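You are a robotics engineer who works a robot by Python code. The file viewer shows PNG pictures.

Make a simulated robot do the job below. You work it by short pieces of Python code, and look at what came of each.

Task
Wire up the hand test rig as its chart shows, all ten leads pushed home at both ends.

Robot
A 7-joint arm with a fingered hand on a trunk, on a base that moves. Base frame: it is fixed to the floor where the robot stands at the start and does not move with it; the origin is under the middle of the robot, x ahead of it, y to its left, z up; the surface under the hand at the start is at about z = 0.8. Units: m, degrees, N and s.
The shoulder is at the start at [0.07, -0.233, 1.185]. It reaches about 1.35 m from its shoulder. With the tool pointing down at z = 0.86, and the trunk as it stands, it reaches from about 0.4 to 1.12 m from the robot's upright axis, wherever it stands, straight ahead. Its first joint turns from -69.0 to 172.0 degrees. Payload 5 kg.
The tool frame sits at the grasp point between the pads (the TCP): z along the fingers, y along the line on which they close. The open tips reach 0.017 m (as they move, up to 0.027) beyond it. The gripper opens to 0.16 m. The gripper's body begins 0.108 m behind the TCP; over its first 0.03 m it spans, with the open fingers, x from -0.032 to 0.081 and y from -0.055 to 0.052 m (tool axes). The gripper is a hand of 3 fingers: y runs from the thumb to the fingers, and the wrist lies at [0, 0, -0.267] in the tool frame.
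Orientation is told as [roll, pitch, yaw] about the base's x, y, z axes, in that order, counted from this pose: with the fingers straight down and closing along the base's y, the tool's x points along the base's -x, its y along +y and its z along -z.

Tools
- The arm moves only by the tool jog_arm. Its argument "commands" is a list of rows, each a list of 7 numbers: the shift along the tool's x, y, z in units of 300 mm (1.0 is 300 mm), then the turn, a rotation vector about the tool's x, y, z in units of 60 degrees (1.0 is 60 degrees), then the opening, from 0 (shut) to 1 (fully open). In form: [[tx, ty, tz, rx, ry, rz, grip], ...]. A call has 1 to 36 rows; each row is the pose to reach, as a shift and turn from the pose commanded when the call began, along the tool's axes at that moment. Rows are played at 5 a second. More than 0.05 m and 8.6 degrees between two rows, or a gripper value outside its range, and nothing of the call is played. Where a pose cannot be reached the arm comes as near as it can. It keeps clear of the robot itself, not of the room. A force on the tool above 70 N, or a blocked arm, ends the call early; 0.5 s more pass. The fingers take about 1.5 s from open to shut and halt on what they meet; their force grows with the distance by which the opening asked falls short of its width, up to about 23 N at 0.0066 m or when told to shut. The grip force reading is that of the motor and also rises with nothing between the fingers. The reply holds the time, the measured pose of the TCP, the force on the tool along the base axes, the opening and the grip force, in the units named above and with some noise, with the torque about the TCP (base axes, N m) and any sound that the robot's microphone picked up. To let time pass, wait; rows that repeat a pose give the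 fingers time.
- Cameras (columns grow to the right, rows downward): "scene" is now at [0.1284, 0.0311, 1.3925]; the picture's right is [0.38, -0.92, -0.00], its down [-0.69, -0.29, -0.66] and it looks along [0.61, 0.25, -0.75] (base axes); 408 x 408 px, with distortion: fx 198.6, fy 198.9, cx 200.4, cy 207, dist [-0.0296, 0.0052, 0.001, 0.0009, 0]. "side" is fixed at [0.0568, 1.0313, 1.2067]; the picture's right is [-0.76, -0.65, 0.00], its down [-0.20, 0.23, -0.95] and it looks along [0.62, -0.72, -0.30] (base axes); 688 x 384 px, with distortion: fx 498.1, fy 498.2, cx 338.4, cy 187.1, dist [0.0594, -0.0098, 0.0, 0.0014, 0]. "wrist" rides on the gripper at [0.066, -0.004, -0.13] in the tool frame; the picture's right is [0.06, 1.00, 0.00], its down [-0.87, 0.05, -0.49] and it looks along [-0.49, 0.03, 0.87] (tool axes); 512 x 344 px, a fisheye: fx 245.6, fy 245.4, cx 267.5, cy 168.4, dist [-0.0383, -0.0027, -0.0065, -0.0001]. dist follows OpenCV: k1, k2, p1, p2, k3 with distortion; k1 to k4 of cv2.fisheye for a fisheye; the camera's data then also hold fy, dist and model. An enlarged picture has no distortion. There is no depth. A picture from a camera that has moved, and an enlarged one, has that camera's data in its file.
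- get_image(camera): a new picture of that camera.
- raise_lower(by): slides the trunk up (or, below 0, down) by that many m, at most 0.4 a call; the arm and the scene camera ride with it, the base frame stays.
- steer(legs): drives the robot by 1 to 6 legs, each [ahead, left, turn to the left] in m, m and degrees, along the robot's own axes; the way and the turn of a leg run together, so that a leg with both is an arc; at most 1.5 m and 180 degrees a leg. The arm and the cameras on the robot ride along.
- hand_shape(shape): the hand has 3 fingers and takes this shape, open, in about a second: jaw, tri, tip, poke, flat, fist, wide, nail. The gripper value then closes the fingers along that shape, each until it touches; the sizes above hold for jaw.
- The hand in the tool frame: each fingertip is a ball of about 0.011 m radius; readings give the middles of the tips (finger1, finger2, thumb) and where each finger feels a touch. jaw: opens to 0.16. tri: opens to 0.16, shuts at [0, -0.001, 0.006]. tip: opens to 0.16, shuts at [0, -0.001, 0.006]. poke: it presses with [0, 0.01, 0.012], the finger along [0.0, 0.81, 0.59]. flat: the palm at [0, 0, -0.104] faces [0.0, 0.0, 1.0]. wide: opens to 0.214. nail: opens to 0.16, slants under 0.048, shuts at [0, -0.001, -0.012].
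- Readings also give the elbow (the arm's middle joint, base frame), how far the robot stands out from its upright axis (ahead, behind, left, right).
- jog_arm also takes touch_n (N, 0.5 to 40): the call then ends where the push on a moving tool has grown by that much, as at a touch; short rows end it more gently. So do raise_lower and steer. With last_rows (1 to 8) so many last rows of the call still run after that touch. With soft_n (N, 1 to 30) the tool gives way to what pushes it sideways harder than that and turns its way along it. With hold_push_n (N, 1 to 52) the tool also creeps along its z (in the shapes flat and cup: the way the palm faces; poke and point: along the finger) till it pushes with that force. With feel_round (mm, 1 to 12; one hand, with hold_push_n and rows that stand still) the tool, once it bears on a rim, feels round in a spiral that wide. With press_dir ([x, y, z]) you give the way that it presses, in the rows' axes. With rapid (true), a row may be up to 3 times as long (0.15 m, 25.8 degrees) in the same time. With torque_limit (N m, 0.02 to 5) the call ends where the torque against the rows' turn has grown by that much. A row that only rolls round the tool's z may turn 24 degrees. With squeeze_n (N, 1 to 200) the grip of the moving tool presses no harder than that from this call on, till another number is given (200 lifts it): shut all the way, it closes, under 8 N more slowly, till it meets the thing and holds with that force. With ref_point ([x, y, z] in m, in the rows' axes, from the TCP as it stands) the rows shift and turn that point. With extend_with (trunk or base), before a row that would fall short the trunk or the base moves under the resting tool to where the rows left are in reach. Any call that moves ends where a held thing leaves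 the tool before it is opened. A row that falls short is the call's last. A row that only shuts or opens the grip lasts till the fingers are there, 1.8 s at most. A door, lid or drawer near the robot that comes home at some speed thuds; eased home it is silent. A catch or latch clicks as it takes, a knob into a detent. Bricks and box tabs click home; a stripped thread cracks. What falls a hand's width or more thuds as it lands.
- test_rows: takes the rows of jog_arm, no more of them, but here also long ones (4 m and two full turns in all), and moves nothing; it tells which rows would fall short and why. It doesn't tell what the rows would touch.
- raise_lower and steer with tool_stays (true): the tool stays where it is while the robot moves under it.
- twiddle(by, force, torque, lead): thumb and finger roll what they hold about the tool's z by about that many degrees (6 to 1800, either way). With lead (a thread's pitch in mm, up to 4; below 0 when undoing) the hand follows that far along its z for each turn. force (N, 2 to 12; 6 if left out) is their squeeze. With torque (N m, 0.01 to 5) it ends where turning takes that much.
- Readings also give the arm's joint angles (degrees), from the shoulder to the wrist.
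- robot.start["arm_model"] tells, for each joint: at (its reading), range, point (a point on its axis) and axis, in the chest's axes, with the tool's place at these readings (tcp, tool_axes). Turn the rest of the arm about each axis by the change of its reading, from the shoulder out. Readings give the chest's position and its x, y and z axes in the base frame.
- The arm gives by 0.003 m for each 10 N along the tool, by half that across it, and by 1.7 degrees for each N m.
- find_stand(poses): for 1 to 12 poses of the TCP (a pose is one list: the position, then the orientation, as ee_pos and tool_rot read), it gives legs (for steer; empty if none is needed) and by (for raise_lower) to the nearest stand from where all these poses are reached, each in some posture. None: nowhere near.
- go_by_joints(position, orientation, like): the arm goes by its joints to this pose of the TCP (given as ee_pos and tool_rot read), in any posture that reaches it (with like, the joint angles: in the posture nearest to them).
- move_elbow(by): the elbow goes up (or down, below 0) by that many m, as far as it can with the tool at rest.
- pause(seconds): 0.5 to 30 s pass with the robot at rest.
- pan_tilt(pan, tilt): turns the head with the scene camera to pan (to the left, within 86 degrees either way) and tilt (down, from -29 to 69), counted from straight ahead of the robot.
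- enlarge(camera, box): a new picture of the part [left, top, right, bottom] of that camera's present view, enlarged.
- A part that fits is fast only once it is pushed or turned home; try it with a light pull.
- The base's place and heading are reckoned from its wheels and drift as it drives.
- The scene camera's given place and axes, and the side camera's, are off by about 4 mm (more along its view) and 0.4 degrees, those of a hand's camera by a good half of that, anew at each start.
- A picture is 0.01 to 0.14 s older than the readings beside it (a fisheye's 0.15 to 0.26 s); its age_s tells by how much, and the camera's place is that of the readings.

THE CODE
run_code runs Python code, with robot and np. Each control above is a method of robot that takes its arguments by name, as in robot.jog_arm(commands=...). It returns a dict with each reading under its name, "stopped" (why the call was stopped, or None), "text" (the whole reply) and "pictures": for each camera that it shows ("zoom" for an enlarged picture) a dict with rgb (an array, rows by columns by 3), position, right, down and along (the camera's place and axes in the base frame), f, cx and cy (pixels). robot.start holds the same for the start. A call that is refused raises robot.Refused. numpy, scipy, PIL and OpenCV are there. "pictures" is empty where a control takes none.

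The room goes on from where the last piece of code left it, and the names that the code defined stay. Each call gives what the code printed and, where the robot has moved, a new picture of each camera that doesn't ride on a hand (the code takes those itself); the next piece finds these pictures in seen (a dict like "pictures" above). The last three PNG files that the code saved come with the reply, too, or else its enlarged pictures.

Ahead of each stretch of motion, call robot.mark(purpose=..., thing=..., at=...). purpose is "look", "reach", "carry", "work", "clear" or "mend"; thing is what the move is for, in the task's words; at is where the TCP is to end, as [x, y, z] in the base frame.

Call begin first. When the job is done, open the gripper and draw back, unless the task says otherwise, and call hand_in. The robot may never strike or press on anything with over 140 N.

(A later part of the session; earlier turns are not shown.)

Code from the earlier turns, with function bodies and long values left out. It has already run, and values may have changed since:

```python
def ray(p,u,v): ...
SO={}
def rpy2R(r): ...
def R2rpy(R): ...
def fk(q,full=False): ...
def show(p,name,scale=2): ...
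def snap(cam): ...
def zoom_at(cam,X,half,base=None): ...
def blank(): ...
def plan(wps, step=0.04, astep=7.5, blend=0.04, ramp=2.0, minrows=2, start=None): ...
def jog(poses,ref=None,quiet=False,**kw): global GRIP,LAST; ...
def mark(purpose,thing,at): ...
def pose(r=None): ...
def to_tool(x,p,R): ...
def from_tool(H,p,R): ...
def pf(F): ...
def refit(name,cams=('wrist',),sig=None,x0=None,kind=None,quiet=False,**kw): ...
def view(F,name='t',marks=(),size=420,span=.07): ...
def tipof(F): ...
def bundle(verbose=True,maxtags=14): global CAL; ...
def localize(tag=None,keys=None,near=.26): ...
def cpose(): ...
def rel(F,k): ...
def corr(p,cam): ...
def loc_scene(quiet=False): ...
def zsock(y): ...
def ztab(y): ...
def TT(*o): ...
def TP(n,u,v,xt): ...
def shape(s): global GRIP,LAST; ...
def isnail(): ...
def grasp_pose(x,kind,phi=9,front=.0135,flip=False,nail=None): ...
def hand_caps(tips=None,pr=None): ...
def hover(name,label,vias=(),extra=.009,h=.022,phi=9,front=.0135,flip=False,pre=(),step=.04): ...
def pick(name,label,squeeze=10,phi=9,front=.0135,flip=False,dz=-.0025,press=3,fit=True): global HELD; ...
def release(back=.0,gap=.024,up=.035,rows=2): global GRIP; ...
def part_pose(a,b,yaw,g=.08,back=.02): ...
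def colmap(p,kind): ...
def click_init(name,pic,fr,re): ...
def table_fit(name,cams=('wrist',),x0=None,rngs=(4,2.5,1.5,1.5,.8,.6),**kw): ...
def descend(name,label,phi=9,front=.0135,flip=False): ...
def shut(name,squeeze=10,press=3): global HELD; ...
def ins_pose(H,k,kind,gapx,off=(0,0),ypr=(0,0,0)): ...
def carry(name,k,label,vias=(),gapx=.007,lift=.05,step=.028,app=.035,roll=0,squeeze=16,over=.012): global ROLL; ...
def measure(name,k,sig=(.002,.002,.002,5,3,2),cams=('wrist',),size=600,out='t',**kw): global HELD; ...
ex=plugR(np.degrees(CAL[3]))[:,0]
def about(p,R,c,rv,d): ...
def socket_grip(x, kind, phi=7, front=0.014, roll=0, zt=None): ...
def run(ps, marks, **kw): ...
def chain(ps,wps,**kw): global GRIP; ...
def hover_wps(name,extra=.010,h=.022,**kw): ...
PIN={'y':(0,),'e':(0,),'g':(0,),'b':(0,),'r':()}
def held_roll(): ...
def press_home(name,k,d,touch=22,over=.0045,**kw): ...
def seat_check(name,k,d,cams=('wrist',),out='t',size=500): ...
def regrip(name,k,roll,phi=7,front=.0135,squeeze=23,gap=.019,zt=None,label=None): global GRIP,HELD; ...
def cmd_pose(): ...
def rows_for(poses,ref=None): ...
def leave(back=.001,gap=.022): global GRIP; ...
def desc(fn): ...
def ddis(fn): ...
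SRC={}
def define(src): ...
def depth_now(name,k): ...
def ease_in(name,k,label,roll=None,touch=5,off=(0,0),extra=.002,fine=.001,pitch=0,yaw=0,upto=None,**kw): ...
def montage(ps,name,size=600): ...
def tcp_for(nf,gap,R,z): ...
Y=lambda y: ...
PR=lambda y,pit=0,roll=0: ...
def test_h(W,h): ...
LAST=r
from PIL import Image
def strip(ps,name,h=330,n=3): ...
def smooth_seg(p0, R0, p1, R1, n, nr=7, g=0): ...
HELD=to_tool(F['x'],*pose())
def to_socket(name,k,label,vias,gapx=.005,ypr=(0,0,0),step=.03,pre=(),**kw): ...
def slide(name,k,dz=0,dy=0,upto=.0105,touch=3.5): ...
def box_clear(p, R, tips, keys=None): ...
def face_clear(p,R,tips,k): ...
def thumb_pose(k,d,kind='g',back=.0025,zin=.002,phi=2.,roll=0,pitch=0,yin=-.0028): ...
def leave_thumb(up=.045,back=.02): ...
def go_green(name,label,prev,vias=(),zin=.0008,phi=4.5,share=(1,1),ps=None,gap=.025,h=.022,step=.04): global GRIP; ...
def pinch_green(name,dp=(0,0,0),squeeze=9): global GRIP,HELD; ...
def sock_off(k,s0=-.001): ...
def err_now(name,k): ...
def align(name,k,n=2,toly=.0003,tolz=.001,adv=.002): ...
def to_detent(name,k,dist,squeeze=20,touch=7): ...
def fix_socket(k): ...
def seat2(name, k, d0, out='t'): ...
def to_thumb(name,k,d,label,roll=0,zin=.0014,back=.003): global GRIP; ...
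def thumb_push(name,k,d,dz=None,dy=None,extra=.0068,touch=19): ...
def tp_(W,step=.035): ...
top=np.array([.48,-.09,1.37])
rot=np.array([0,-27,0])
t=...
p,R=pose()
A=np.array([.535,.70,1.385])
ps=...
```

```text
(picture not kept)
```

```python
print(LAST['elbow'], [j['range'] for j in robot.start['arm_model']['joints']] if 'joints' in robot.start['arm_model'] else robot.start['arm_model'])
def mk(pitch,bx,roll=0,yaw=0,n=25,A=np.array([.535,.70,1.385])):
    p,R=pose(); Re=rpy2R([roll,pitch,yaw])
    ps=smooth_seg(p,R,A,Re,n)
    for i,q in enumerate(ps): s=np.sin(np.pi*min(1,(i+1)/n)); ps[i]=(q[0]+[bx*s,0,.04*s],q[1],0)
    ps+=[(np.array(q),Re,0) for q in [(.535,.70,1.362),(.535,.698,1.343),(.533,.688,1.332),(.53,.668,1.324),(.526,.642,1.315),(.52,.612,1.303),(.513,.587,1.285),(.508,.565,1.262),(.505,.55,1.24)]]
    return ps
for a in ((-30,.05),(-45,.05),(-10,.15),(-30,.15),(-30,.05,25),(-30,.05,-25)):
    print(a,robot.test_rows(commands=rows_for(mk(*a)))['text'].split('fingertips')[0][:260])
blank()
```

```text
[-0.0289, -0.2868, 1.5546] {'at': [120.76, -19.78, -83.22, 93.24, -83.7, 28.32, 116.34], 'range': [[-66.0, 170.0], [-23.0, 147.0], [-147.0, 147.0], [2.0, 144.0], [-84.0, 84.0], [-115.0, 115.0], [-172.0, 172.0]], 'point': [[0.0657, -0.1458, 0.0007], [0.0657, -0.2338, 0.0007], [0.2016, -0.1768, 0.0823], [0.5057, -0.0086, 0.27], [0.3682, 0.3937, 0.2463], [0.4087, 0.4136, 0.1636], [0.4091, 0.4136, 0.1086]], 'axis': [[0.0, -1.0, -0.0005], [0.5146, 0.0004, -0.8575], [0.8069, 0.3382, 0.4844], [-0.4767, -0.1116, 0.872], [0.7859, 0.3905, 0.4796], [-0.4439, 0.8961, -0.0022], [0.0063, 0.0006, -1.0]], 'slides': [False, False, False, False, False, False, False], 'tcp': [0.4104, 0.4138, -0.1031], 'tool_axes': [[-1.0, -0.0002, -0.0063], [-0.0002, 1.0, 0.0006], [0.0063, 0.0006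, -1.0]]}
(-30, 0.05) would fall short: row 8, 9, 10, 11, 12, 13, 14, 15, 16, 17, 18, 19, 20, 21, 22, 23, 24, 25, 26, 27, 28, 29, 30, 31, 32, 33, 34 (row 8: joint 2, 4 at its end (1 is at the shoulder); short by 0.012 m and 0.0 degrees; another posture of the arm reaches the last p
(-45, 0.05) would fall short: row 7, 8, 9, 10, 11, 12, 13, 14, 15, 16, 17, 18, 19, 20, 21, 22, 23, 24, 25, 26, 27, 28, 29, 30, 31, 32, 33, 34 (row 7: joint 4 at its end (1 is at the shoulder); short by 0.021 m and 1.0 degrees; the last pose is in reach with the trunk move
(-10, 0.15) would fall short: row 15, 16, 17, 18, 19, 20, 21, 22, 23, 24, 25, 26, 27, 28, 29, 30, 31, 32, 33, 34 (row 15: joint 2, 5 at its end (1 is at the shoulder); short by 0.008 m and 0.0 degrees; another posture of the arm reaches the last pose; with extend_with the
(-30, 0.15) would fall short: row 16, 17, 18, 19, 20, 21, 22, 23, 24, 25, 26, 27, 28, 29, 30, 31, 32, 33, 34 (row 16: joint 2, 5 at its end (1 is at the shoulder); short by 0.043 m and 1.0 degrees; another posture of the arm reaches the last pose; with extend_with the rob
(-30, 0.05, 25) would fall short: row 10, 11, 12, 13, 14, 15, 16, 17, 18, 19, 20, 21, 22, 23, 24, 25, 26, 27, 28, 29, 30, 31, 32, 33, 34 (row 10: joint 2, 4 at its end (1 is at the shoulder); short by 0.031 m and 1.0 degrees; the last pose is in reach with the trunk moved by 
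(-30, 0.05, -25) would fall short: row 7, 8, 9, 10, 11, 12, 13, 14, 15, 16, 17, 18, 19, 20, 21, 22, 23, 24, 25, 26, 27, 28, 29, 30, 31, 32, 33, 34 (row 7: joint 2, 4 at its end (1 is at the shoulder); short by 0.011 m and 0.0 degrees; another posture of the arm reaches the las
at 434 s; pictures: scene, side, z.png
```

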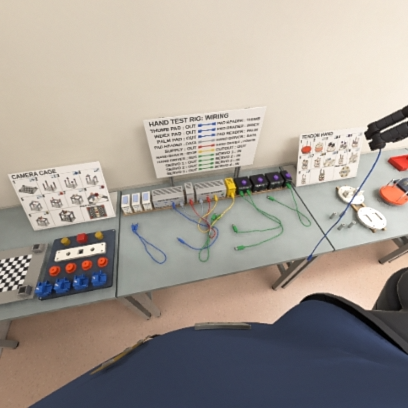

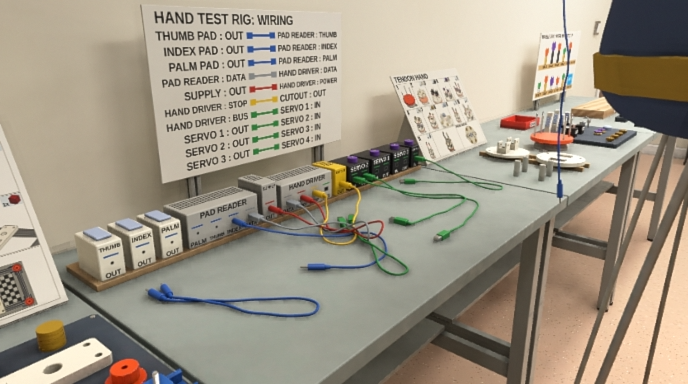

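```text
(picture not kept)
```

```python
p,R=pose()
def tl(W): return robot.test_rows(commands=rows_for([(np.array(q,float),rpy2R(r_),0) for q,r_ in W]))['text'].split('fingertips')[0][:230]
tail=[([.535,.70,1.385],[0,0,0]),([.505,.55,1.24],[0,0,0]),([.78,.52,.85],[-16,0,7])]
for W in ([([.72,-.08,1.40],[0,-15,0]),([.72,.25,1.42],[0,0,0])],
          [([.75,0.,1.40],[0,-25,0]),([.75,.3,1.42],[0,-20,0])],
          [([.70,0.05,1.40],[-15,-20,0]),([.70,.3,1.42],[-15,-10,0])],
          [([.70,0.05,1.40],[15,-20,0]),([.70,.3,1.42],[15,-10,0])],
          [([.80,0.05,1.42],[0,-35,0]),([.78,.3,1.42],[0,-30,0])]):
    print(W,tl(W+tail))
q0=np.array(LAST['joint angles'] if 'joint angles' in LAST else LAST['joint_angles']); print(q0,fk(q0))
blank()
```

```text
[([0.72, -0.08, 1.4], [0, -15, 0]), ([0.72, 0.25, 1.42], [0, 0, 0])] would fall short: row 3, 4, 5 (row 3: joint 2, 5 at its end (1 is at the shoulder); short by 0.367 m and 0.0 degrees; another posture of the arm reaches the last pose; with extend_with the robot looks for a place from which the ro
[([0.75, 0.0, 1.4], [0, -25, 0]), ([0.75, 0.3, 1.42], [0, -20, 0])] would fall short: row 3, 4, 5 (row 3: joint 2, 5 at its end (1 is at the shoulder); short by 0.351 m and 15.0 degrees; another posture of the arm reaches the last pose; with extend_with the robot looks for a place from which the r
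[([0.7, 0.05, 1.4], [-15, -20, 0]), ([0.7, 0.3, 1.42], [-15, -10, 0])] would fall short: row 2, 3, 4, 5 (row 2: joint 2, 5 at its end (1 is at the shoulder); short by 0.052 m and 3.0 degrees; another posture of the arm reaches the last pose; with extend_with the robot looks for a place from which the
[([0.7, 0.05, 1.4], [15, -20, 0]), ([0.7, 0.3, 1.42], [15, -10, 0])] would fall short: row 3, 4, 5 (row 3: joint 2, 5 at its end (1 is at the shoulder); short by 0.263 m and 11.0 degrees; another posture of the arm reaches the last pose; with extend_with the robot looks for a place from which the r
[([0.8, 0.05, 1.42], [0, -35, 0]), ([0.78, 0.3, 1.42], [0, -30, 0])] would fall short: row 3, 4, 5 (row 3: joint 2, 5 at its end (1 is at the shoulder); short by 0.355 m and 23.0 degrees; another posture of the arm reaches the last pose; with extend_with the robot looks for a place from which the r
[ 65.8 105.4 -35.  136.4 -85.   11.5  37.3] (array([ 0.4703, -0.576 , -0.0968]), array([[-0.8913, -0.0011,  0.4534],
       [-0.0047,  1.    , -0.0068],
       [-0.4534, -0.0082, -0.8913]]))
at 438 s; pictures: scene, side, z.png
```

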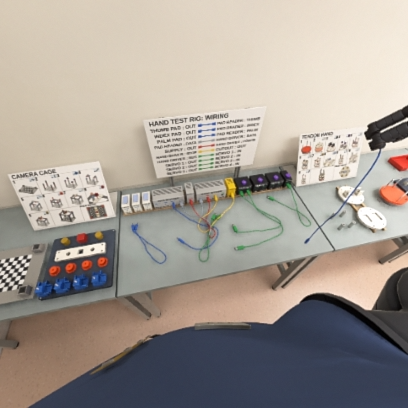

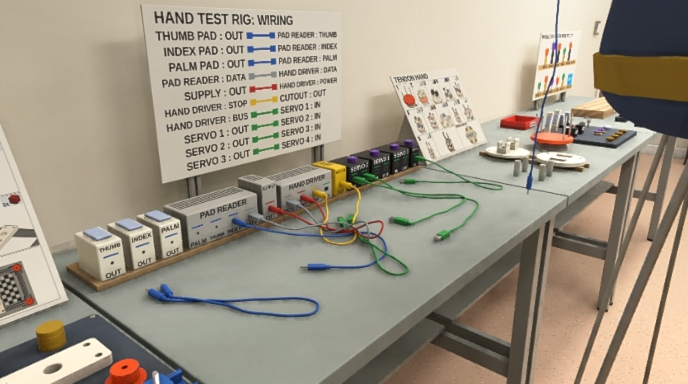

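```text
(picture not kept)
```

```python
from scipy.optimize import least_squares
from scipy.spatial.transform import Rotation as Ro
cp=np.array(LAST['chest position'] if 'chest position' in LAST else LAST['chest_position']); ca=np.array(LAST['chest axes'] if 'chest axes' in LAST else LAST['chest_axes'])
def fkb(q): a,B=fk(q); return cp+ca.T@a,ca.T@B
print(fkb(q0)[0],pose()[0])
rg=np.array(robot.start['arm_model']['range'])
def ikb(P,R,like,w=.002):
    f=lambda q:np.r_[(fkb(q)[0]-P)*100,Ro.from_matrix(fkb(q)[1]@R.T).as_rotvec()*20,w*(q-like)]
    s=least_squares(f,np.clip(like,rg[:,0]+3,rg[:,1]-3),bounds=(rg[:,0]+2,rg[:,1]-2)); return s.x,np.linalg.norm(s.fun[:6])
for P,rot in (([.62,.05,1.42],[0,0,0]),([.62,.2,1.42],[0,0,0]),([.62,.45,1.44],[0,0,0]),([.56,.68,1.42],[0,0,0]),([.60,.1,1.42],[0,-20,0])):
    q1,e=ikb(np.array(P),rpy2R(rot),np.array([145,45,-125,125,-75,20,60.]))
    T_=[fkb(q0+(q1-q0)*t) for t in np.linspace(0,1,9)]
    print(P,rot,np.round(q1),round(e,3)); print('  ',[list(np.round(t[0],2)) for t in T_].__repr__().replace('np.float64','')); print('  ',[tuple(np.round(R2rpy(t[1])).astype(int).tolist()) for t in T_])
blank()
```

```text
[ 0.4776 -0.0886  1.3724] [ 0.4825 -0.0899  1.37  ]
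[0.62, 0.05, 1.42] [0, 0, 0] [ 156.   52. -142.  114.  -82.   34.   47.] 0.0
   [[(0.48), (-0.09), (1.37)], [(0.51), (-0.04), (1.34)], [(0.54), (0.01), (1.32)], [(0.57), (0.06), (1.32)], [(0.59), (0.09), (1.32)], [(0.6), (0.12), (1.33)], [(0.61), (0.12), (1.35)], [(0.62), (0.09), (1.38)], [(0.62), (0.05), (1.42)]]
   [(0, -27, 0), (10, -24, -1), (16, -20, 1), (19, -16, 5), (19, -12, 8), (17, -8, 10), (12, -4, 10), (7, -1, 7), (0, 0, 0)]
[0.62, 0.2, 1.42] [0, 0, 0] [ 145.   45. -125.  119.  -80.   35.   65.] 0.0
   [[(0.48), (-0.09), (1.37)], [(0.51), (-0.03), (1.35)], [(0.55), (0.03), (1.33)], [(0.57), (0.09), (1.33)], [(0.59), (0.15), (1.34)], [(0.6), (0.19), (1.35)], [(0.61), (0.21), (1.37)], [(0.61), (0.22), (1.39)], [(0.62), (0.2), (1.42)]]
   [(0, -27, 0), (10, -24, -1), (17, -21, 0), (21, -17, 2), (22, -12, 6), (19, -8, 8), (14, -4, 8), (8, -1, 6), (0, 0, 0)]
[0.62, 0.45, 1.44] [0, 0, 0] [ 138.   24. -111.  114.  -73.   40.   88.] 0.0
   [[(0.48), (-0.09), (1.37)], [(0.53), (-0.01), (1.35)], [(0.58), (0.08), (1.35)], [(0.61), (0.17), (1.37)], [(0.62), (0.26), (1.38)], [(0.62), (0.33), (1.4)], [(0.62), (0.39), (1.41)], [(0.62), (0.43), (1.43)], [(0.62), (0.45), (1.44)]]
   [(0, -27, 0), (13, -25, -3), (23, -21, -2), (27, -16, 1), (28, -11, 5), (25, -6, 8), (19, -2, 8), (10, 1, 6), (0, 0, 0)]
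[0.56, 0.68, 1.42] [0, 0, 0] [ 133.    4. -101.  106.  -70.   39.  105.] 0.001
   [[(0.48), (-0.09), (1.37)], [(0.55), (0.01), (1.36)], [(0.61), (0.12), (1.37)], [(0.64), (0.24), (1.4)], [(0.65), (0.36), (1.42)], [(0.63), (0.46), (1.44)], [(0.61), (0.56), (1.45)], [(0.58), (0.63), (1.44)], [(0.56), (0.68), (1.42)]]
   [(0, -27, 0), (16, -25, -4), (27, -21, -4), (32, -15, 0), (33, -9, 4), (29, -4, 7), (22, 1, 8), (12, 2, 5), (0, 0, 0)]
[0.6, 0.1, 1.42] [0, -20, 0] [ 154.   63. -126.  131.  -82.   17.   63.] 0.0
   [[(0.48), (-0.09), (1.37)], [(0.5), (-0.05), (1.35)], [(0.53), (-0.01), (1.34)], [(0.55), (0.04), (1.34)], [(0.57), (0.08), (1.35)], [(0.59), (0.1), (1.36)], [(0.59), (0.12), (1.37)], [(0.6), (0.12), (1.39)], [(0.6), (0.1), (1.42)]]
   [(0, -27, 0), (7, -27, -2), (12, -26, -2), (15, -24, -1), (15, -23, 1), (13, -22, 3), (10, -21, 3), (5, -20, 3), (0, -20, 0)]
at 439 s; pictures: z.png
```

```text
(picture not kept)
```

```python
Pt=np.array([.545,.67,1.46]); q1,e=ikb(Pt,Y(0),np.array([135,5,-103,106,-72,39,105.])); print(q1,e,[round(fkb(q0+(q1-q0)*t)[0][2],3) for t in np.linspace(0,1,9)])
mark('carry','blue lead 2, first plug',Pt)
try:
    r=robot.go_by_joints(position=Pt.tolist(),orientation=[0,0,0],like=q1.tolist()); LAST.clear(); LAST.update(r); print(r['text'][:900])
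except robot.Refused as e: print('refused',e)
```

```text
[135.8448   5.3531 -99.3293 106.2888 -71.017   42.4866 104.5367] 3.332644074687415e-05 [np.float64(1.372), np.float64(1.365), np.float64(1.38), np.float64(1.41), np.float64(1.442), np.float64(1.467), np.float64(1.479), np.float64(1.475), np.float64(1.46)]
refused it found no way there; nothing moved
at 439 s; pictures: scene, side
```

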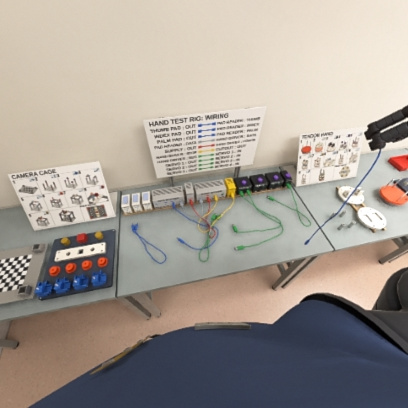

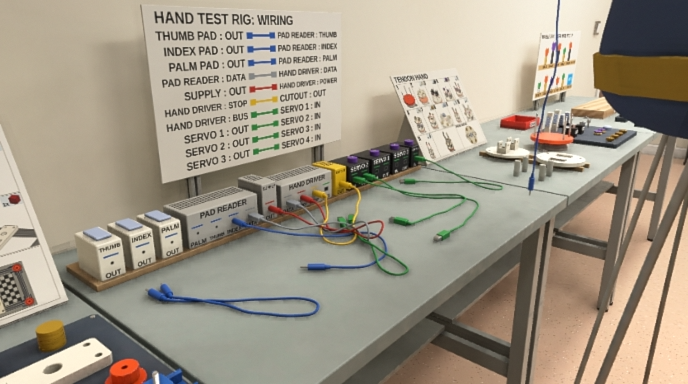

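```python
for Pt,rot in (([.62,.50,1.46],[0,0,0]),([.62,.35,1.46],[0,0,0]),([.62,.35,1.46],[0,-15,0]),([.62,.2,1.46],[0,-15,0])):
    Pt=np.array(Pt); q1,e=ikb(Pt,rpy2R(rot),np.array([142,30,-115,116,-75,36,80.])); print(np.round(q1),round(e,4),np.round([fkb(q0+(q1-q0)*t)[0][2] for t in np.linspace(0,1,9)],3))
    mark('carry','blue lead 2, first plug',Pt)
    try:
        r=robot.go_by_joints(position=Pt.tolist(),orientation=rot,like=q1.tolist()); LAST.clear(); LAST.update(r); print(r['text'][:900]); break
    except robot.Refused as e: print('refused',e)
```

```text
[ 138.   20. -109.  110.  -73.   42.   90.] 0.0002 [1.372 1.356 1.361 1.378 1.4   1.421 1.436 1.448 1.46 ]
refused it found no way there; nothing moved
[ 142.   33. -116.  116.  -76.   41.   79.] 0.0001 [1.372 1.352 1.35  1.36  1.377 1.395 1.413 1.433 1.46 ]
refused it found no way there; nothing moved
[ 145.   36. -113.  125.  -73.   27.   87.] 0.0003 [1.372 1.356 1.357 1.37  1.388 1.406 1.422 1.439 1.46 ]
refused it found no way there; nothing moved
[ 149.   50. -120.  126.  -79.   25.   71.] 0.0003 [1.372 1.354 1.349 1.355 1.368 1.385 1.405 1.429 1.46 ]
refused it found no way there; nothing moved
at 439 s; pictures: scene, side
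```

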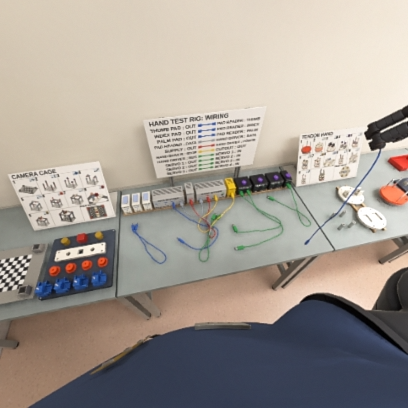

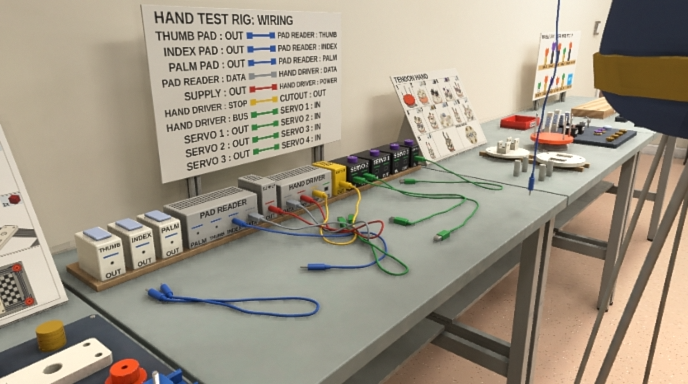

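```python
for W in ([([.78,-.12,1.39],[0,-60,0]),([.75,.25,1.42],[0,-30,0])],
          [([.75,-.15,1.39],[-25,-50,0]),([.75,.25,1.42],[0,-30,0])],
          [([.62,-.15,1.39],[0,-60,0]),([.80,-.1,1.39],[0,-60,0]),([.75,.25,1.42],[0,-30,0])],
          [([.62,-.18,1.39],[-35,-45,0]),([.80,-.1,1.39],[-25,-45,0]),([.75,.25,1.42],[0,-30,0])],
          [([.62,-.18,1.39],[-50,-20,0]),([.78,-.1,1.39],[-40,-30,0]),([.75,.25,1.42],[0,-30,0])]):
    print(W,tl(W+tail))
blank()
```

```text
[([0.78, -0.12, 1.39], [0, -60, 0]), ([0.75, 0.25, 1.42], [0, -30, 0])] every row is in reach

[([0.75, -0.15, 1.39], [-25, -50, 0]), ([0.75, 0.25, 1.42], [0, -30, 0])] would fall short: row 3, 4, 5 (row 3: joint 2, 5 at its end (1 is at the shoulder); short by 0.326 m and 20.0 degrees; another posture of the arm reaches the last pose; with extend_with the robot looks for a place from which the r
[([0.62, -0.15, 1.39], [0, -60, 0]), ([0.8, -0.1, 1.39], [0, -60, 0]), ([0.75, 0.25, 1.42], [0, -30, 0])] every row is in reach

[([0.62, -0.18, 1.39], [-35, -45, 0]), ([0.8, -0.1, 1.39], [-25, -45, 0]), ([0.75, 0.25, 1.42], [0, -30, 0])] would fall short: row 4, 5, 6 (row 4: joint 2, 5 at its end (1 is at the shoulder); short by 0.326 m and 20.0 degrees; another posture of the arm reaches the last pose; with extend_with the robot looks for a place from which the r
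[([0.62, -0.18, 1.39], [-50, -20, 0]), ([0.78, -0.1, 1.39], [-40, -30, 0]), ([0.75, 0.25, 1.42], [0, -30, 0])] would fall short: row 4, 5, 6 (row 4: joint 2, 5 at its end (1 is at the shoulder); short by 0.327 m and 20.0 degrees; another posture of the arm reaches the last pose; with extend_with the robot looks for a place from which the r
at 439 s; pictures: scene, side, z.png
```

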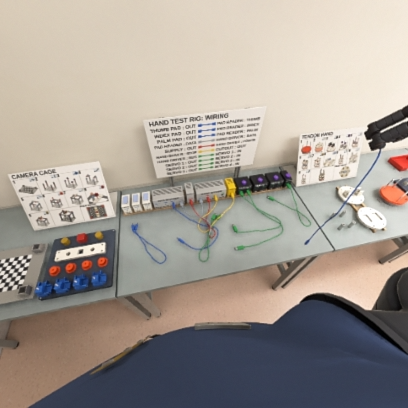

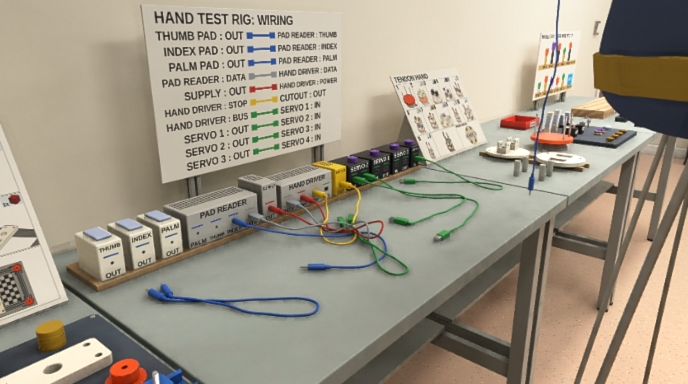

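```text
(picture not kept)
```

```python
from scipy.interpolate import CubicSpline
def curve(W,n,nr=7):
    p,R=pose(); P=np.array([p]+[w[0] for w in W],float); A=np.array([R2rpy(R)]+[w[1] for w in W],float)
    d=np.r_[0,np.cumsum(np.linalg.norm(np.diff(P,axis=0),axis=1))]
    from scipy.interpolate import PchipInterpolator
    cp_=CubicSpline(d,P,bc_type='natural'); ca_=PchipInterpolator(d,A)
    v=np.convolve(np.ones(n-nr+1),np.ones(nr)); s=np.cumsum(v)/v.sum()*d[-1]
    return [(cp_(t),rpy2R(ca_(t)),0) for t in s]
cands=[]
for v1,pt,pt2 in (([.66,-.04,1.41],-50,-35),([.66,-.04,1.41],-58,-40),([.70,-.05,1.41],-55,-35),([.72,-.07,1.41],-60,-40)):
    ps=curve([(v1,[0,pt,0]),([.70,.28,1.44],[0,pt2,0]),([.54,.69,1.39],[0,-8,0])],31)
    t=robot.test_rows(commands=rows_for(ps+[(np.array(q),rpy2R(r_),0) for q,r_ in tail[1:]]))['text'].split('fingertips')[0][:200]
    print(v1,pt,round(max(np.linalg.norm(ps[i+1][0]-ps[i][0]) for i in range(len(ps)-1)),3),round(max(q[0][0] for q in ps),3),t); cands.append(ps)
blank()
```

```text
[0.66, -0.04, 1.41] -50 0.044 0.717 every row is in reach

[0.66, -0.04, 1.41] -58 0.044 0.717 every row is in reach

[0.7, -0.05, 1.41] -55 0.048 0.738 every row is in reach

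[0.72, -0.07, 1.41] -60 0.051 0.754 every row is in reach
at 439 s; pictures: scene, side, z.png
```

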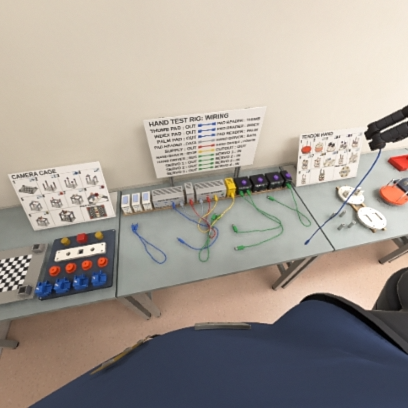

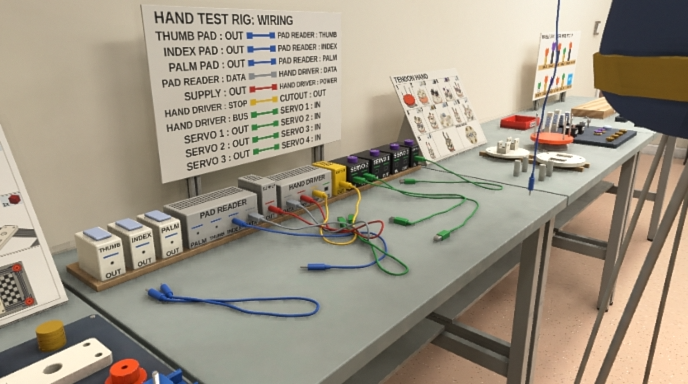

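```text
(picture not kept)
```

```python
ps=cands[1]; mark('carry','blue lead 2, first plug',ps[-1][0]); r=jog(ps)
P=zbox('side',[120,180,400,380]); show(P,'s',1.5)
```

```text
ee_pos: [0.5391, 0.6902, 1.392] | tool_rot: [0.2, -8.1, -0.2] | ft_force: [0.0, 0.1, 0.1] | torque: [0.02, 0.01, 0.01] | finger_gap: 0.0006 | grasp_force: 12.9 | fingertips: [[0.0145, 0.0092, -0.0119], [-0.015, 0.0103, -0.0112], [0.0001, -0.0133, -0.0129]] | touch: [[0.0101, 0.002, -0.0033], [-0.0124, 0.0038, -0.0049], [-0.0043, -0.0057, -0.0052]] | joint angles: [134.5, 3.0, -99.6, 114.1, -67.2, 29.6, 114.6] | joints allow a turn about the tool's z of: [60.0, -300.0]
at 447 s; pictures: scene, side, s.png
```

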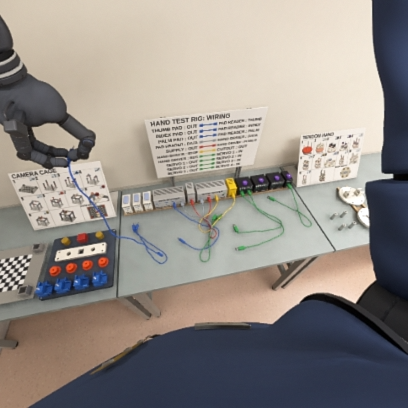

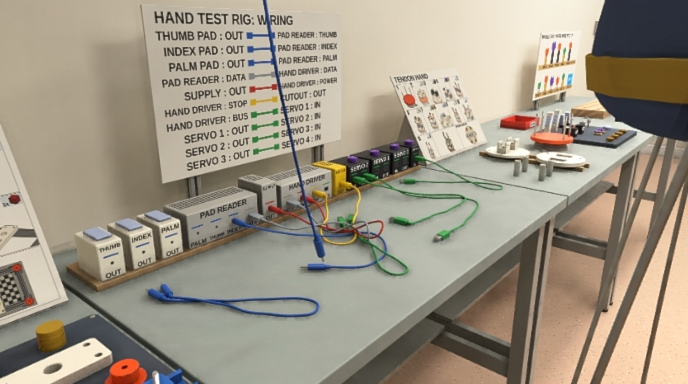

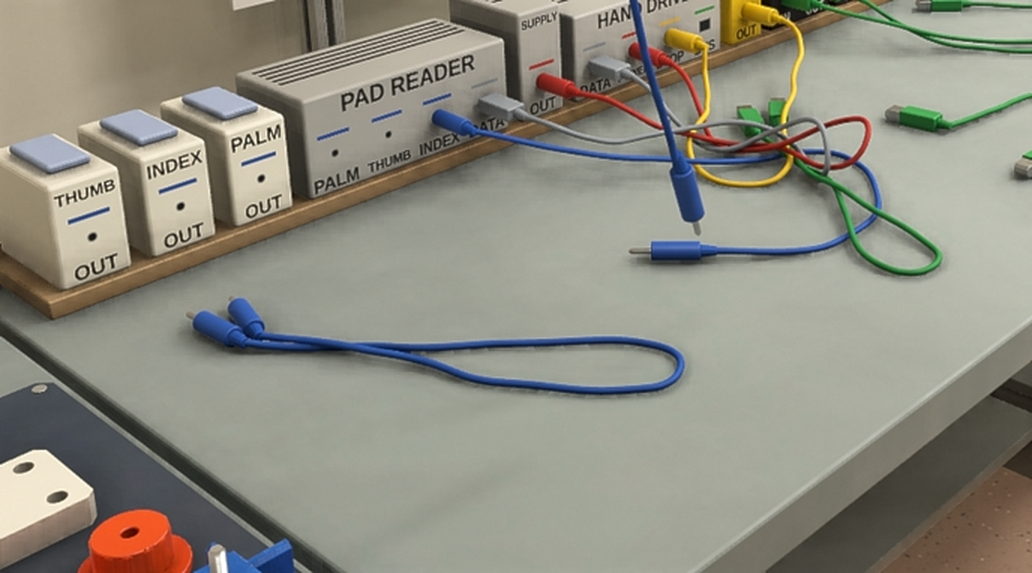

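```python
import time
S=[]
for i in range(24):
    cam=('side','scene')[i%2]
    r=robot.get_image(camera=cam); S.append((cam,r.get('time_s'),r['pictures'][cam]))
print([(s[1],s[2].get('age_s')) for s in S])
for cam in ('side','scene'):
    st=np.array([np.asarray(s[2]['rgb']).astype(float) for s in S if s[0]==cam]); med=np.median(st,0)
    d=np.abs(st-med).sum(3); i=d.argmax(0); out=np.take_along_axis(st,i[None,:,:,None],0)[0]
    im=Image.fromarray(out.astype('uint8')); im=im.crop((120,150,440,384)) if cam=='side' else im.crop((60,170,220,300))
    im.resize((im.width*(3 if cam=='side' else 6),im.height*(3 if cam=='side' else 6)),Image.LANCZOS).save('sw_'+cam+'.png')
```

```text
[(None, 0.044), (None, 0.018), (None, 0.034), (None, 0.032), (None, 0.047), (None, 0.021), (None, 0.037), (None, 0.021), (None, 0.026), (None, 0.034), (None, 0.05), (None, 0.024), (None, 0.039), (None, 0.047), (None, 0.039), (None, 0.047), (None, 0.029), (None, 0.036), (None, 0.042), (None, 0.04), (None, 0.032), (None, 0.039), (None, 0.021), (None, 0.029)]
at 452 s; pictures: sw_side.png, sw_scene.png
```

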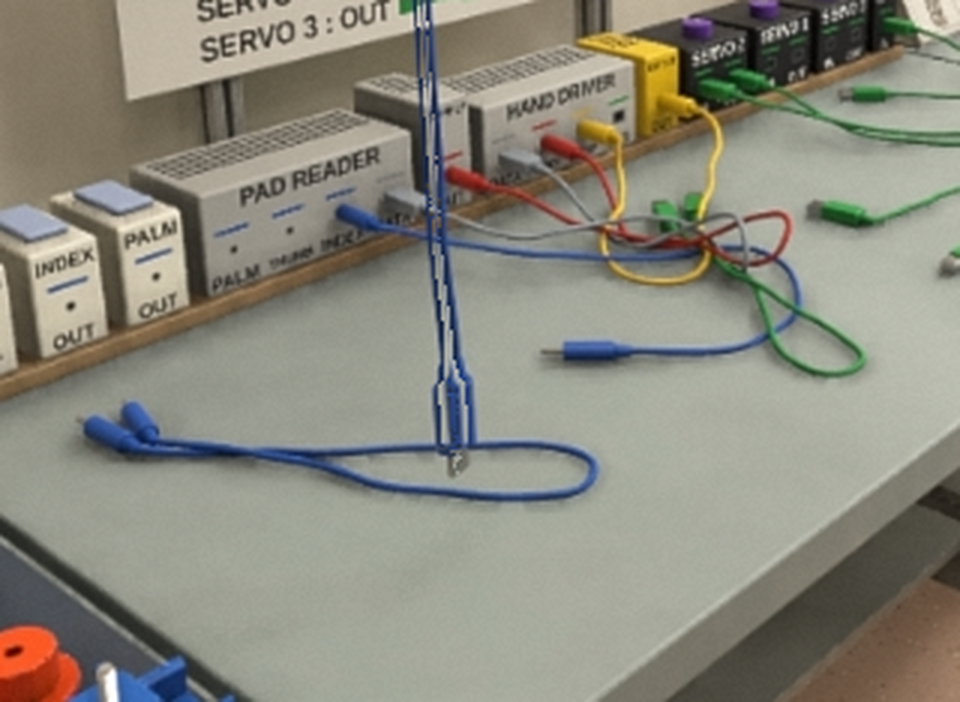

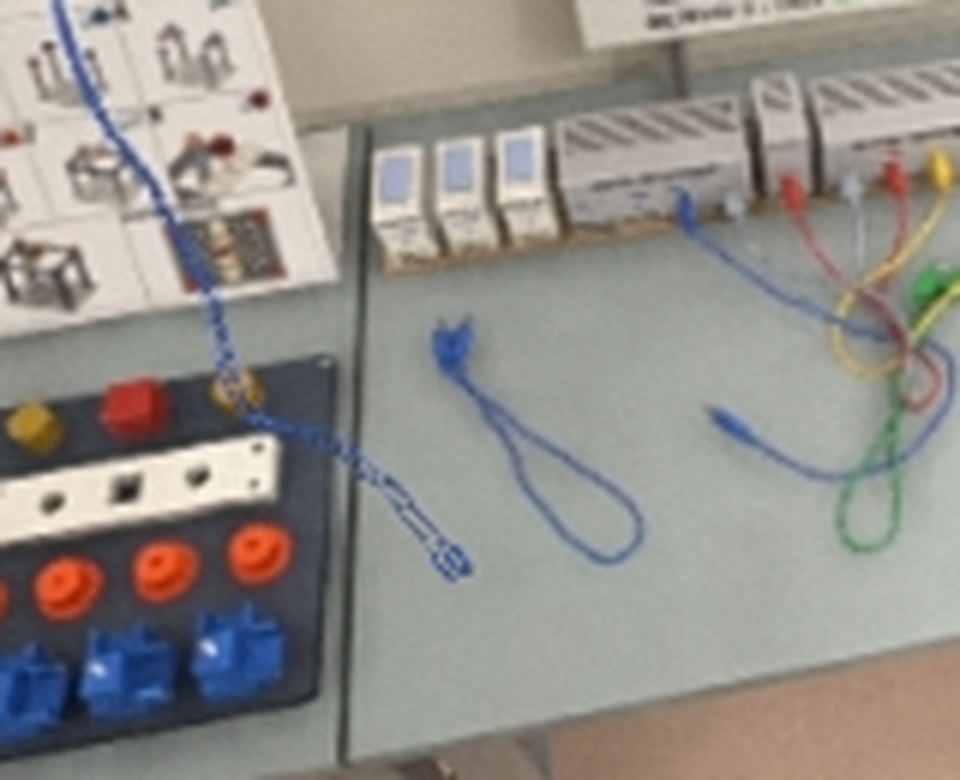

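```python
def swing_view(n=14,dt=.11,crop_side=(120,150,440,384),crop_scene=(60,170,220,300)):
    S=[]
    for i in range(n):
        for cam in ('side','scene'): S.append((cam,robot.get_image(camera=cam)['pictures'][cam]))
        time.sleep(dt)
    for cam in ('side','scene'):
        st=np.array([np.asarray(s[1]['rgb']).astype(float) for s in S if s[0]==cam]); med=np.median(st,0)
        d=np.abs(st-med).sum(3); i=d.argmax(0); out=np.take_along_axis(st,i[None,:,:,None],0)[0]
        im=Image.fromarray(out.astype('uint8')).crop(crop_side if cam=='side' else crop_scene); k=3 if cam=='side' else 6
        im.resize((im.width*k,im.height*k),Image.LANCZOS).save('sw_'+cam+'.png')
swing_view()
```

```text
at 452 s; pictures: sw_side.png, sw_scene.png
```

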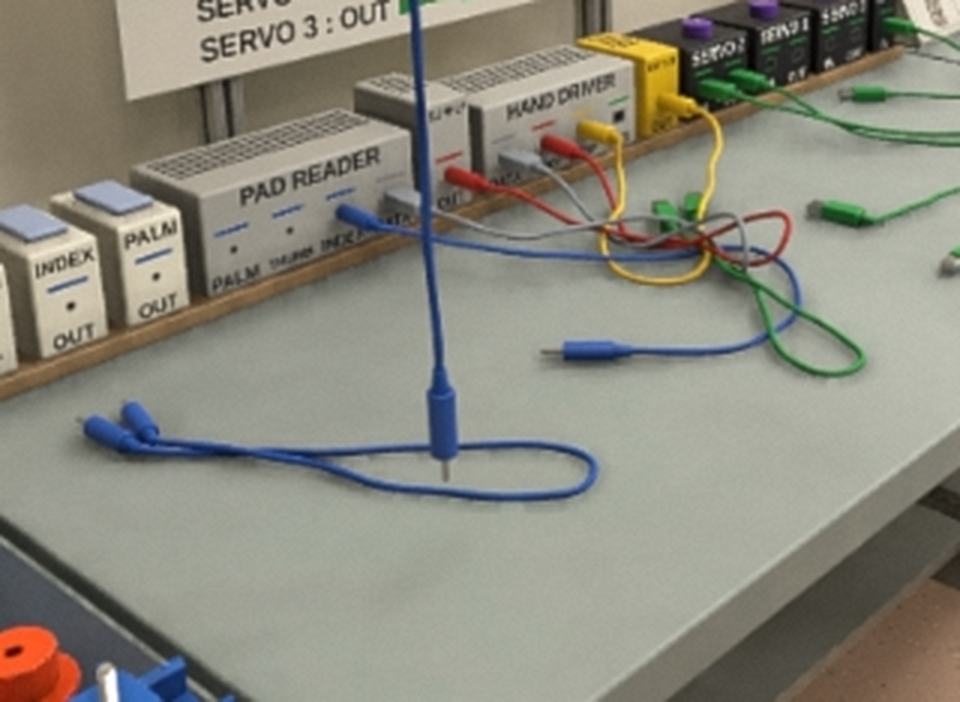

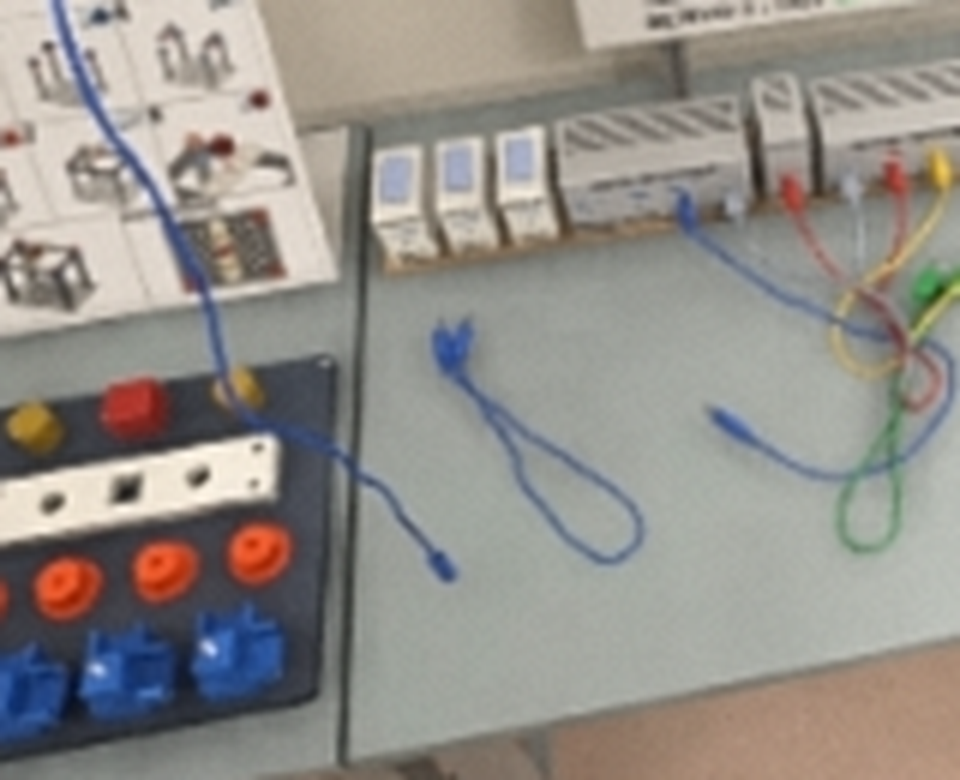

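```python
sd=snap('side'); sc=snap('scene')
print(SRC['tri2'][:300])
print(tri2(sd,(268.5,309),sc,(135,266.5))); print(tri2(sd,(324,261),sc,(138.5,231)))
print(pose()[0]); blank()
```

```text
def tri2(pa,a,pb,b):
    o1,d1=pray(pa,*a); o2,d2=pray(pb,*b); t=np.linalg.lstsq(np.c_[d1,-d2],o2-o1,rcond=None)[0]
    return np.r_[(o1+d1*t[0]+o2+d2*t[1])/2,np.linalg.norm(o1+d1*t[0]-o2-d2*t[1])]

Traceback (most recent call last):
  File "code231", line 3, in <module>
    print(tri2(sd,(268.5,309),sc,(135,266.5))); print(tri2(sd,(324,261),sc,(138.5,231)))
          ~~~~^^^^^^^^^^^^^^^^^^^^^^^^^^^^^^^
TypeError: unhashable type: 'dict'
at 452 s; pictures: none, as the robot has not moved
```

```python
def tri3(pa,a,pb,b):
    def rr(p,uv):
        o=ray(p,*uv); 
        return (np.array(o[0]),np.array(o[1])) if len(o)==2 else (np.array(p['position']),np.array(o))
    o1,d1=rr(pa,a); o2,d2=rr(pb,b); t=np.linalg.lstsq(np.c_[d1,-d2],o2-o1,rcond=None)[0]
    return np.r_[(o1+d1*t[0]+o2+d2*t[1])/2,np.linalg.norm(o1+d1*t[0]-o2-d2*t[1])]
print(tri3(sd,(268.5,309),sc,(135,266.5))); print(tri3(sd,(324,261),sc,(138.5,231)))
print(pose()[0]); blank()
```

```text
[0.4915 0.6797 0.8646 0.0024]
[0.532  0.6113 0.9434 0.1451]
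[0.5408 0.6907 1.3907]
at 452 s; pictures: z.png
```

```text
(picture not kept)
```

```python
mark('carry','blue lead 2, first plug',pose()[0])
S=[(sd,sc)]
for i in range(3):
    robot.pause(seconds=.5); S.append((snap('side'),snap('scene')))
def tipuv(P,bg,box):
    im=np.asarray(P['rgb']).astype(float); m=(im[...,2]>im[...,0]*1.6+10)&(np.abs(im-bg).sum(2)>70); M=np.zeros_like(m); M[box[1]:box[3],box[0]:box[2]]=True
    from scipy.ndimage import binary_erosion
    v,u=np.nonzero(binary_erosion(m&M,np.ones((3,3)) if im.shape[1]>500 else np.ones((2,2)))); k=v>v.max()-(18 if im.shape[1]>500 else 5); return u[k].mean(),v[k].mean()
bgs=np.median([np.asarray(s[0]['rgb']).astype(float) for s in S],0); bgc=np.median([np.asarray(s[1]['rgb']).astype(float) for s in S],0)
for a,b in S:
    try:
        u1=tipuv(a,bgs,(100,200,450,384)); u2=tipuv(b,bgc,(80,200,200,300)); print(np.round(u1),np.round(u2),tri3(a,u1,b,u2))
    except Exception as e: print(e)
o=Image.new('RGB',(1400,700))
for i,(a,b) in enumerate(S):
    o.paste(Image.fromarray(np.asarray(a['rgb']).astype('uint8')).crop((100,150,450,384)),(350*i,0)); o.paste(Image.fromarray(np.asarray(b['rgb']).astype('uint8')).crop((80,180,197,300)).resize((350,360)),(350*i,240))
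o.save('m.png')
```

```text
zero-size array to reduction operation maximum which has no identity
zero-size array to reduction operation maximum which has no identity
zero-size array to reduction operation maximum which has no identity
zero-size array to reduction operation maximum which has no identity
at 454 s; pictures: scene, side, m.png
```

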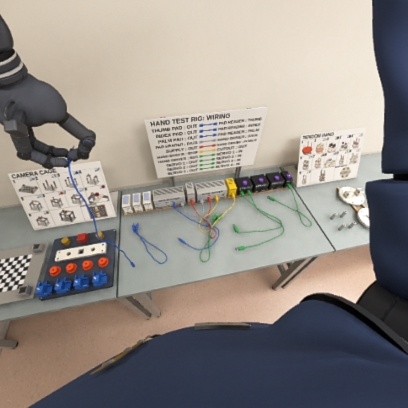

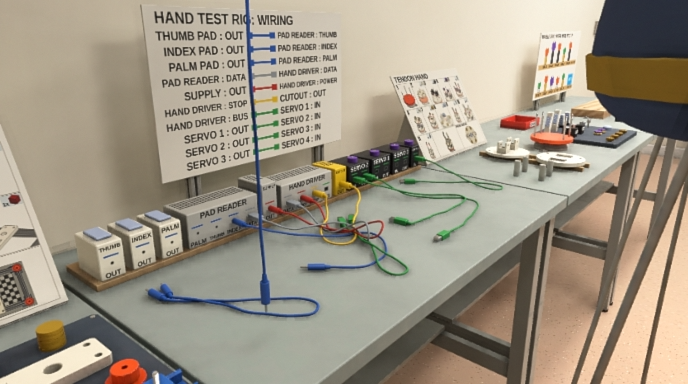

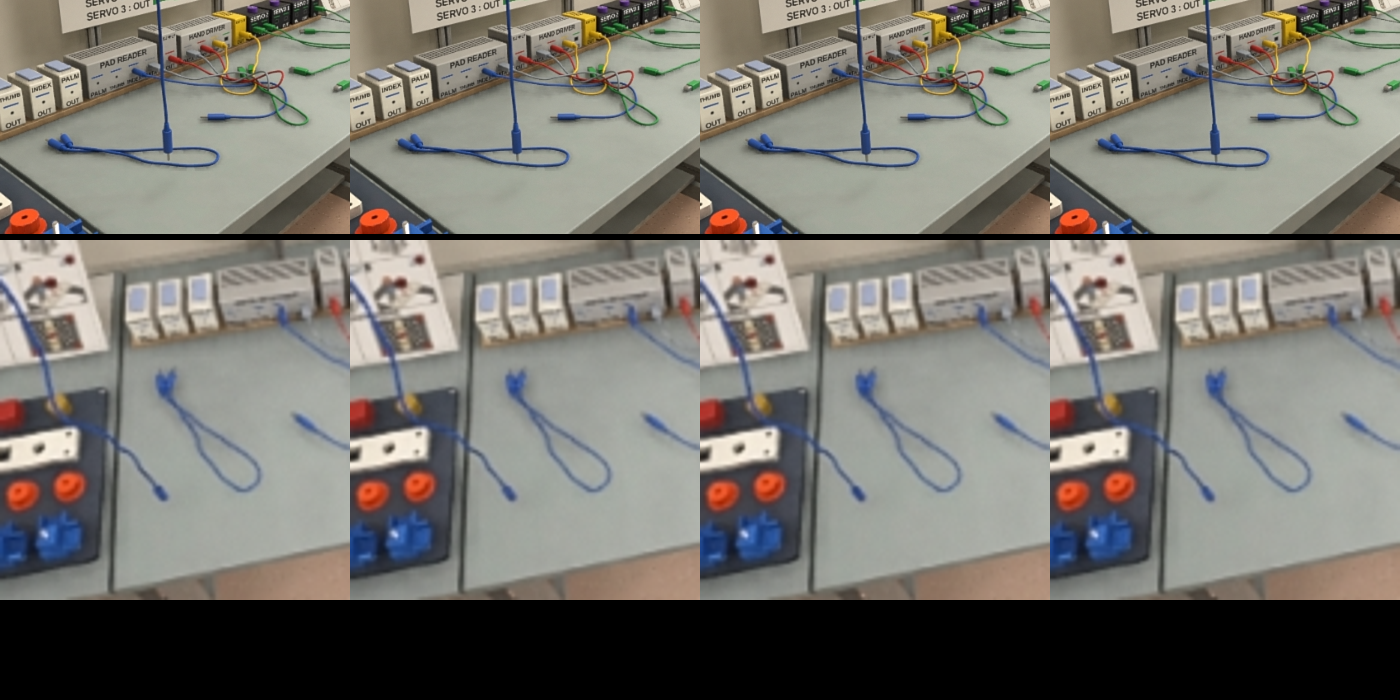

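```python
F=refit('B3a',('wrist',),x0=from_tool(HELD,*pose()),sig=(.002,.002,.002,5,4,.1),rngs=(2.5,2,1.5,1,.8,.6),pin=PIN['b']); x=F['x'].copy(); HELD=to_tool(x,*pose()); print(HELD[0]*1e3,R2rpy(HELD[1])); view(F,'t',size=500)
for ro in (0,-8,-12,-16):
    pi,Ri=ins_pose(HELD,'R_TH','b',-.0134,(0,0),(0,0,ro)); print(ro,R2rpy(Ri),box_clear(pi,Ri,LAST['fingertips']),box_clear(pi,Ri,nail_tips(.012)),face_clear(pi,Ri,LAST['fingertips'],'R_TH'))
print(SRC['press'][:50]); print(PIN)
```

```text
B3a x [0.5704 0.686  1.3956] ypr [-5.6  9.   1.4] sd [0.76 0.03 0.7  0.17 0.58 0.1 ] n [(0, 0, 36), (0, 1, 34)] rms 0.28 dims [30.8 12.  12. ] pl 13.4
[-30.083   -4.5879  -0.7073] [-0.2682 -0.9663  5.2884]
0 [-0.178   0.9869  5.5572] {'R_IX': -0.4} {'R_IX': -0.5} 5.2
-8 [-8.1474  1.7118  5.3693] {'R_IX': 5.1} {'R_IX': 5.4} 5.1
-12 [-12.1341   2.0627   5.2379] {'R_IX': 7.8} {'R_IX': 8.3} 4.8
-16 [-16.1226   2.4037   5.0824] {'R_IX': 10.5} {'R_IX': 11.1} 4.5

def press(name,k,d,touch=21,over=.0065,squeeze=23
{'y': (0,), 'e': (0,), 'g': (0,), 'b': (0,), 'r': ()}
at 454 s; pictures: t.png
```

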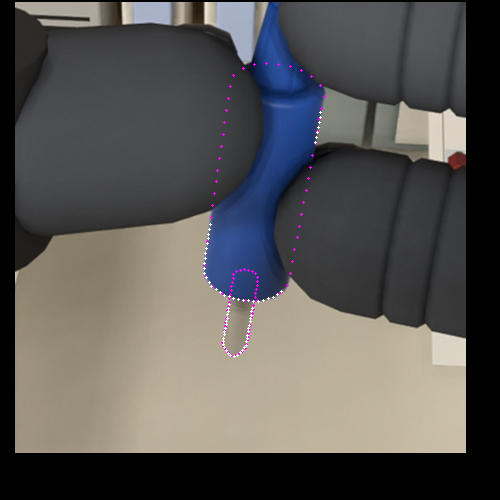

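```python
Rr=rpy2R([0,-8,0])
ps=[(np.array(q),Rr,0) for q in [(.542,.695,1.38),(.545,.70,1.358),(.545,.70,1.337),(.543,.692,1.322),(.54,.672,1.312),(.536,.645,1.303),(.53,.615,1.29),(.523,.59,1.272),(.517,.568,1.25),(.512,.55,1.225)]]
pi,Ri=ins_pose(HELD,'R_TH','b',.006,(0,0),(0,0,-10))
ps=chain(ps,[(np.array([.515,.51,1.11]),rpy2R([-4,-3,3]),0),(np.array([.62,.52,.98]),Ri,0),(pi+[-.04,0,.035],Ri,0),(pi+[-.015,0,.003],Ri,0),(pi,Ri,0)],step=.032,blend=.03); ps+=[ps[-1]]*2
print(len(ps)); t=robot.test_rows(commands=rows_for(ps))['text'].split('fingertips')[0]; print(t)
if 'every' in t:
    mark('carry','blue lead 2, first plug',pi); r=jog(ps)
    F=measure('B3a','R_TH'); print(HELD[0]*1e3,R2rpy(HELD[1]))
```

```text
30
every row is in reach

  ee_pos: [0.7742, 0.5189, 0.8402] | tool_rot: [-10.3, 1.9, 5.1] | ft_force: [0.1, -0.1, -0.9] | mean force: [0.02, 0.14, 0.07] | torque: [0.02, 0.0, -0.02] | finger_gap: 0.0005 | grasp_force: 12.8 | fingertips: [[0.0145, 0.0092, -0.0119], [-0.015, 0.0103, -0.0112], [0.0001, -0.0133, -0.0129]] | touch: [[0.0097, 0.0017, -0.0023], [-0.0134, 0.0036, -0.0055], [-0.0035, -0.0057, -0.0044]] | joint angles: [92.0, 1.6, -129.7, 80.2, -61.7, 7.1, 74.2] | joints allow a turn about the tool's z of: [110.0, -250.0]
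loc ['TH', 'R_TH'] [-0.5  0.1  0.2] [ 0.08  0.02 -0.03] res 0.04
B3a x [0.804  0.5169 0.8409] ypr [  1.4   6.3 -10.4] sd [0.42 0.07 0.54 0.16 0.9  1.99] n [(0, 0, 35), (0, 1, 34)] rms 0.26 dims [30.8 12.  12. ] pl 13.4
tip-R_TH [-6.79 -2.06  3.17] mm, ypr [  1.1   6.3 -10.4] in tool [-30.1894  -4.4264  -1.5171]
[-30.1894  -4.4264  -1.5171] [-0.1684 -7.5723  5.3181]
at 460 s; pictures: scene, side, t.png
```

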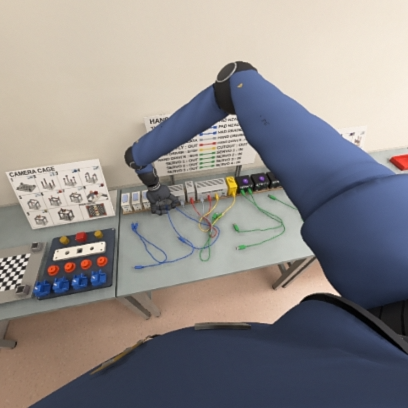

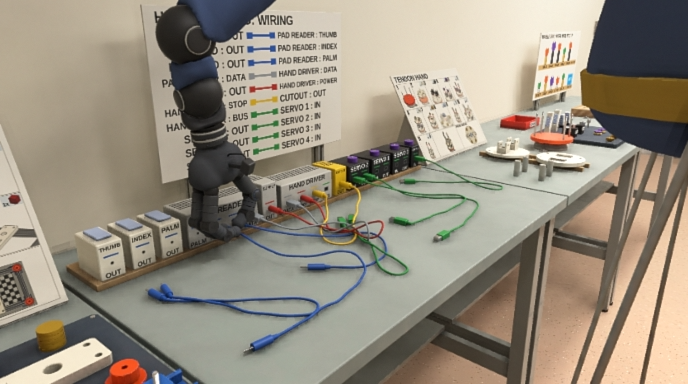

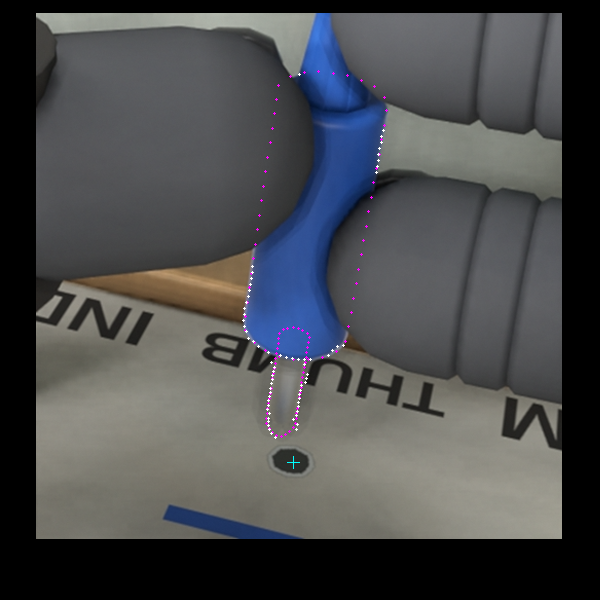

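```python
a=zoom_at('wrist',SO['R_TH']-ex*.016,32); b=zoom_at('side',SO['R_TH']-ex*.016,16); c=zoom_at('scene',SO['R_TH']-ex*.016,8)
strip([a,b,c],'m',520,n=2)
```

```text
at 461 s; pictures: m.png
```

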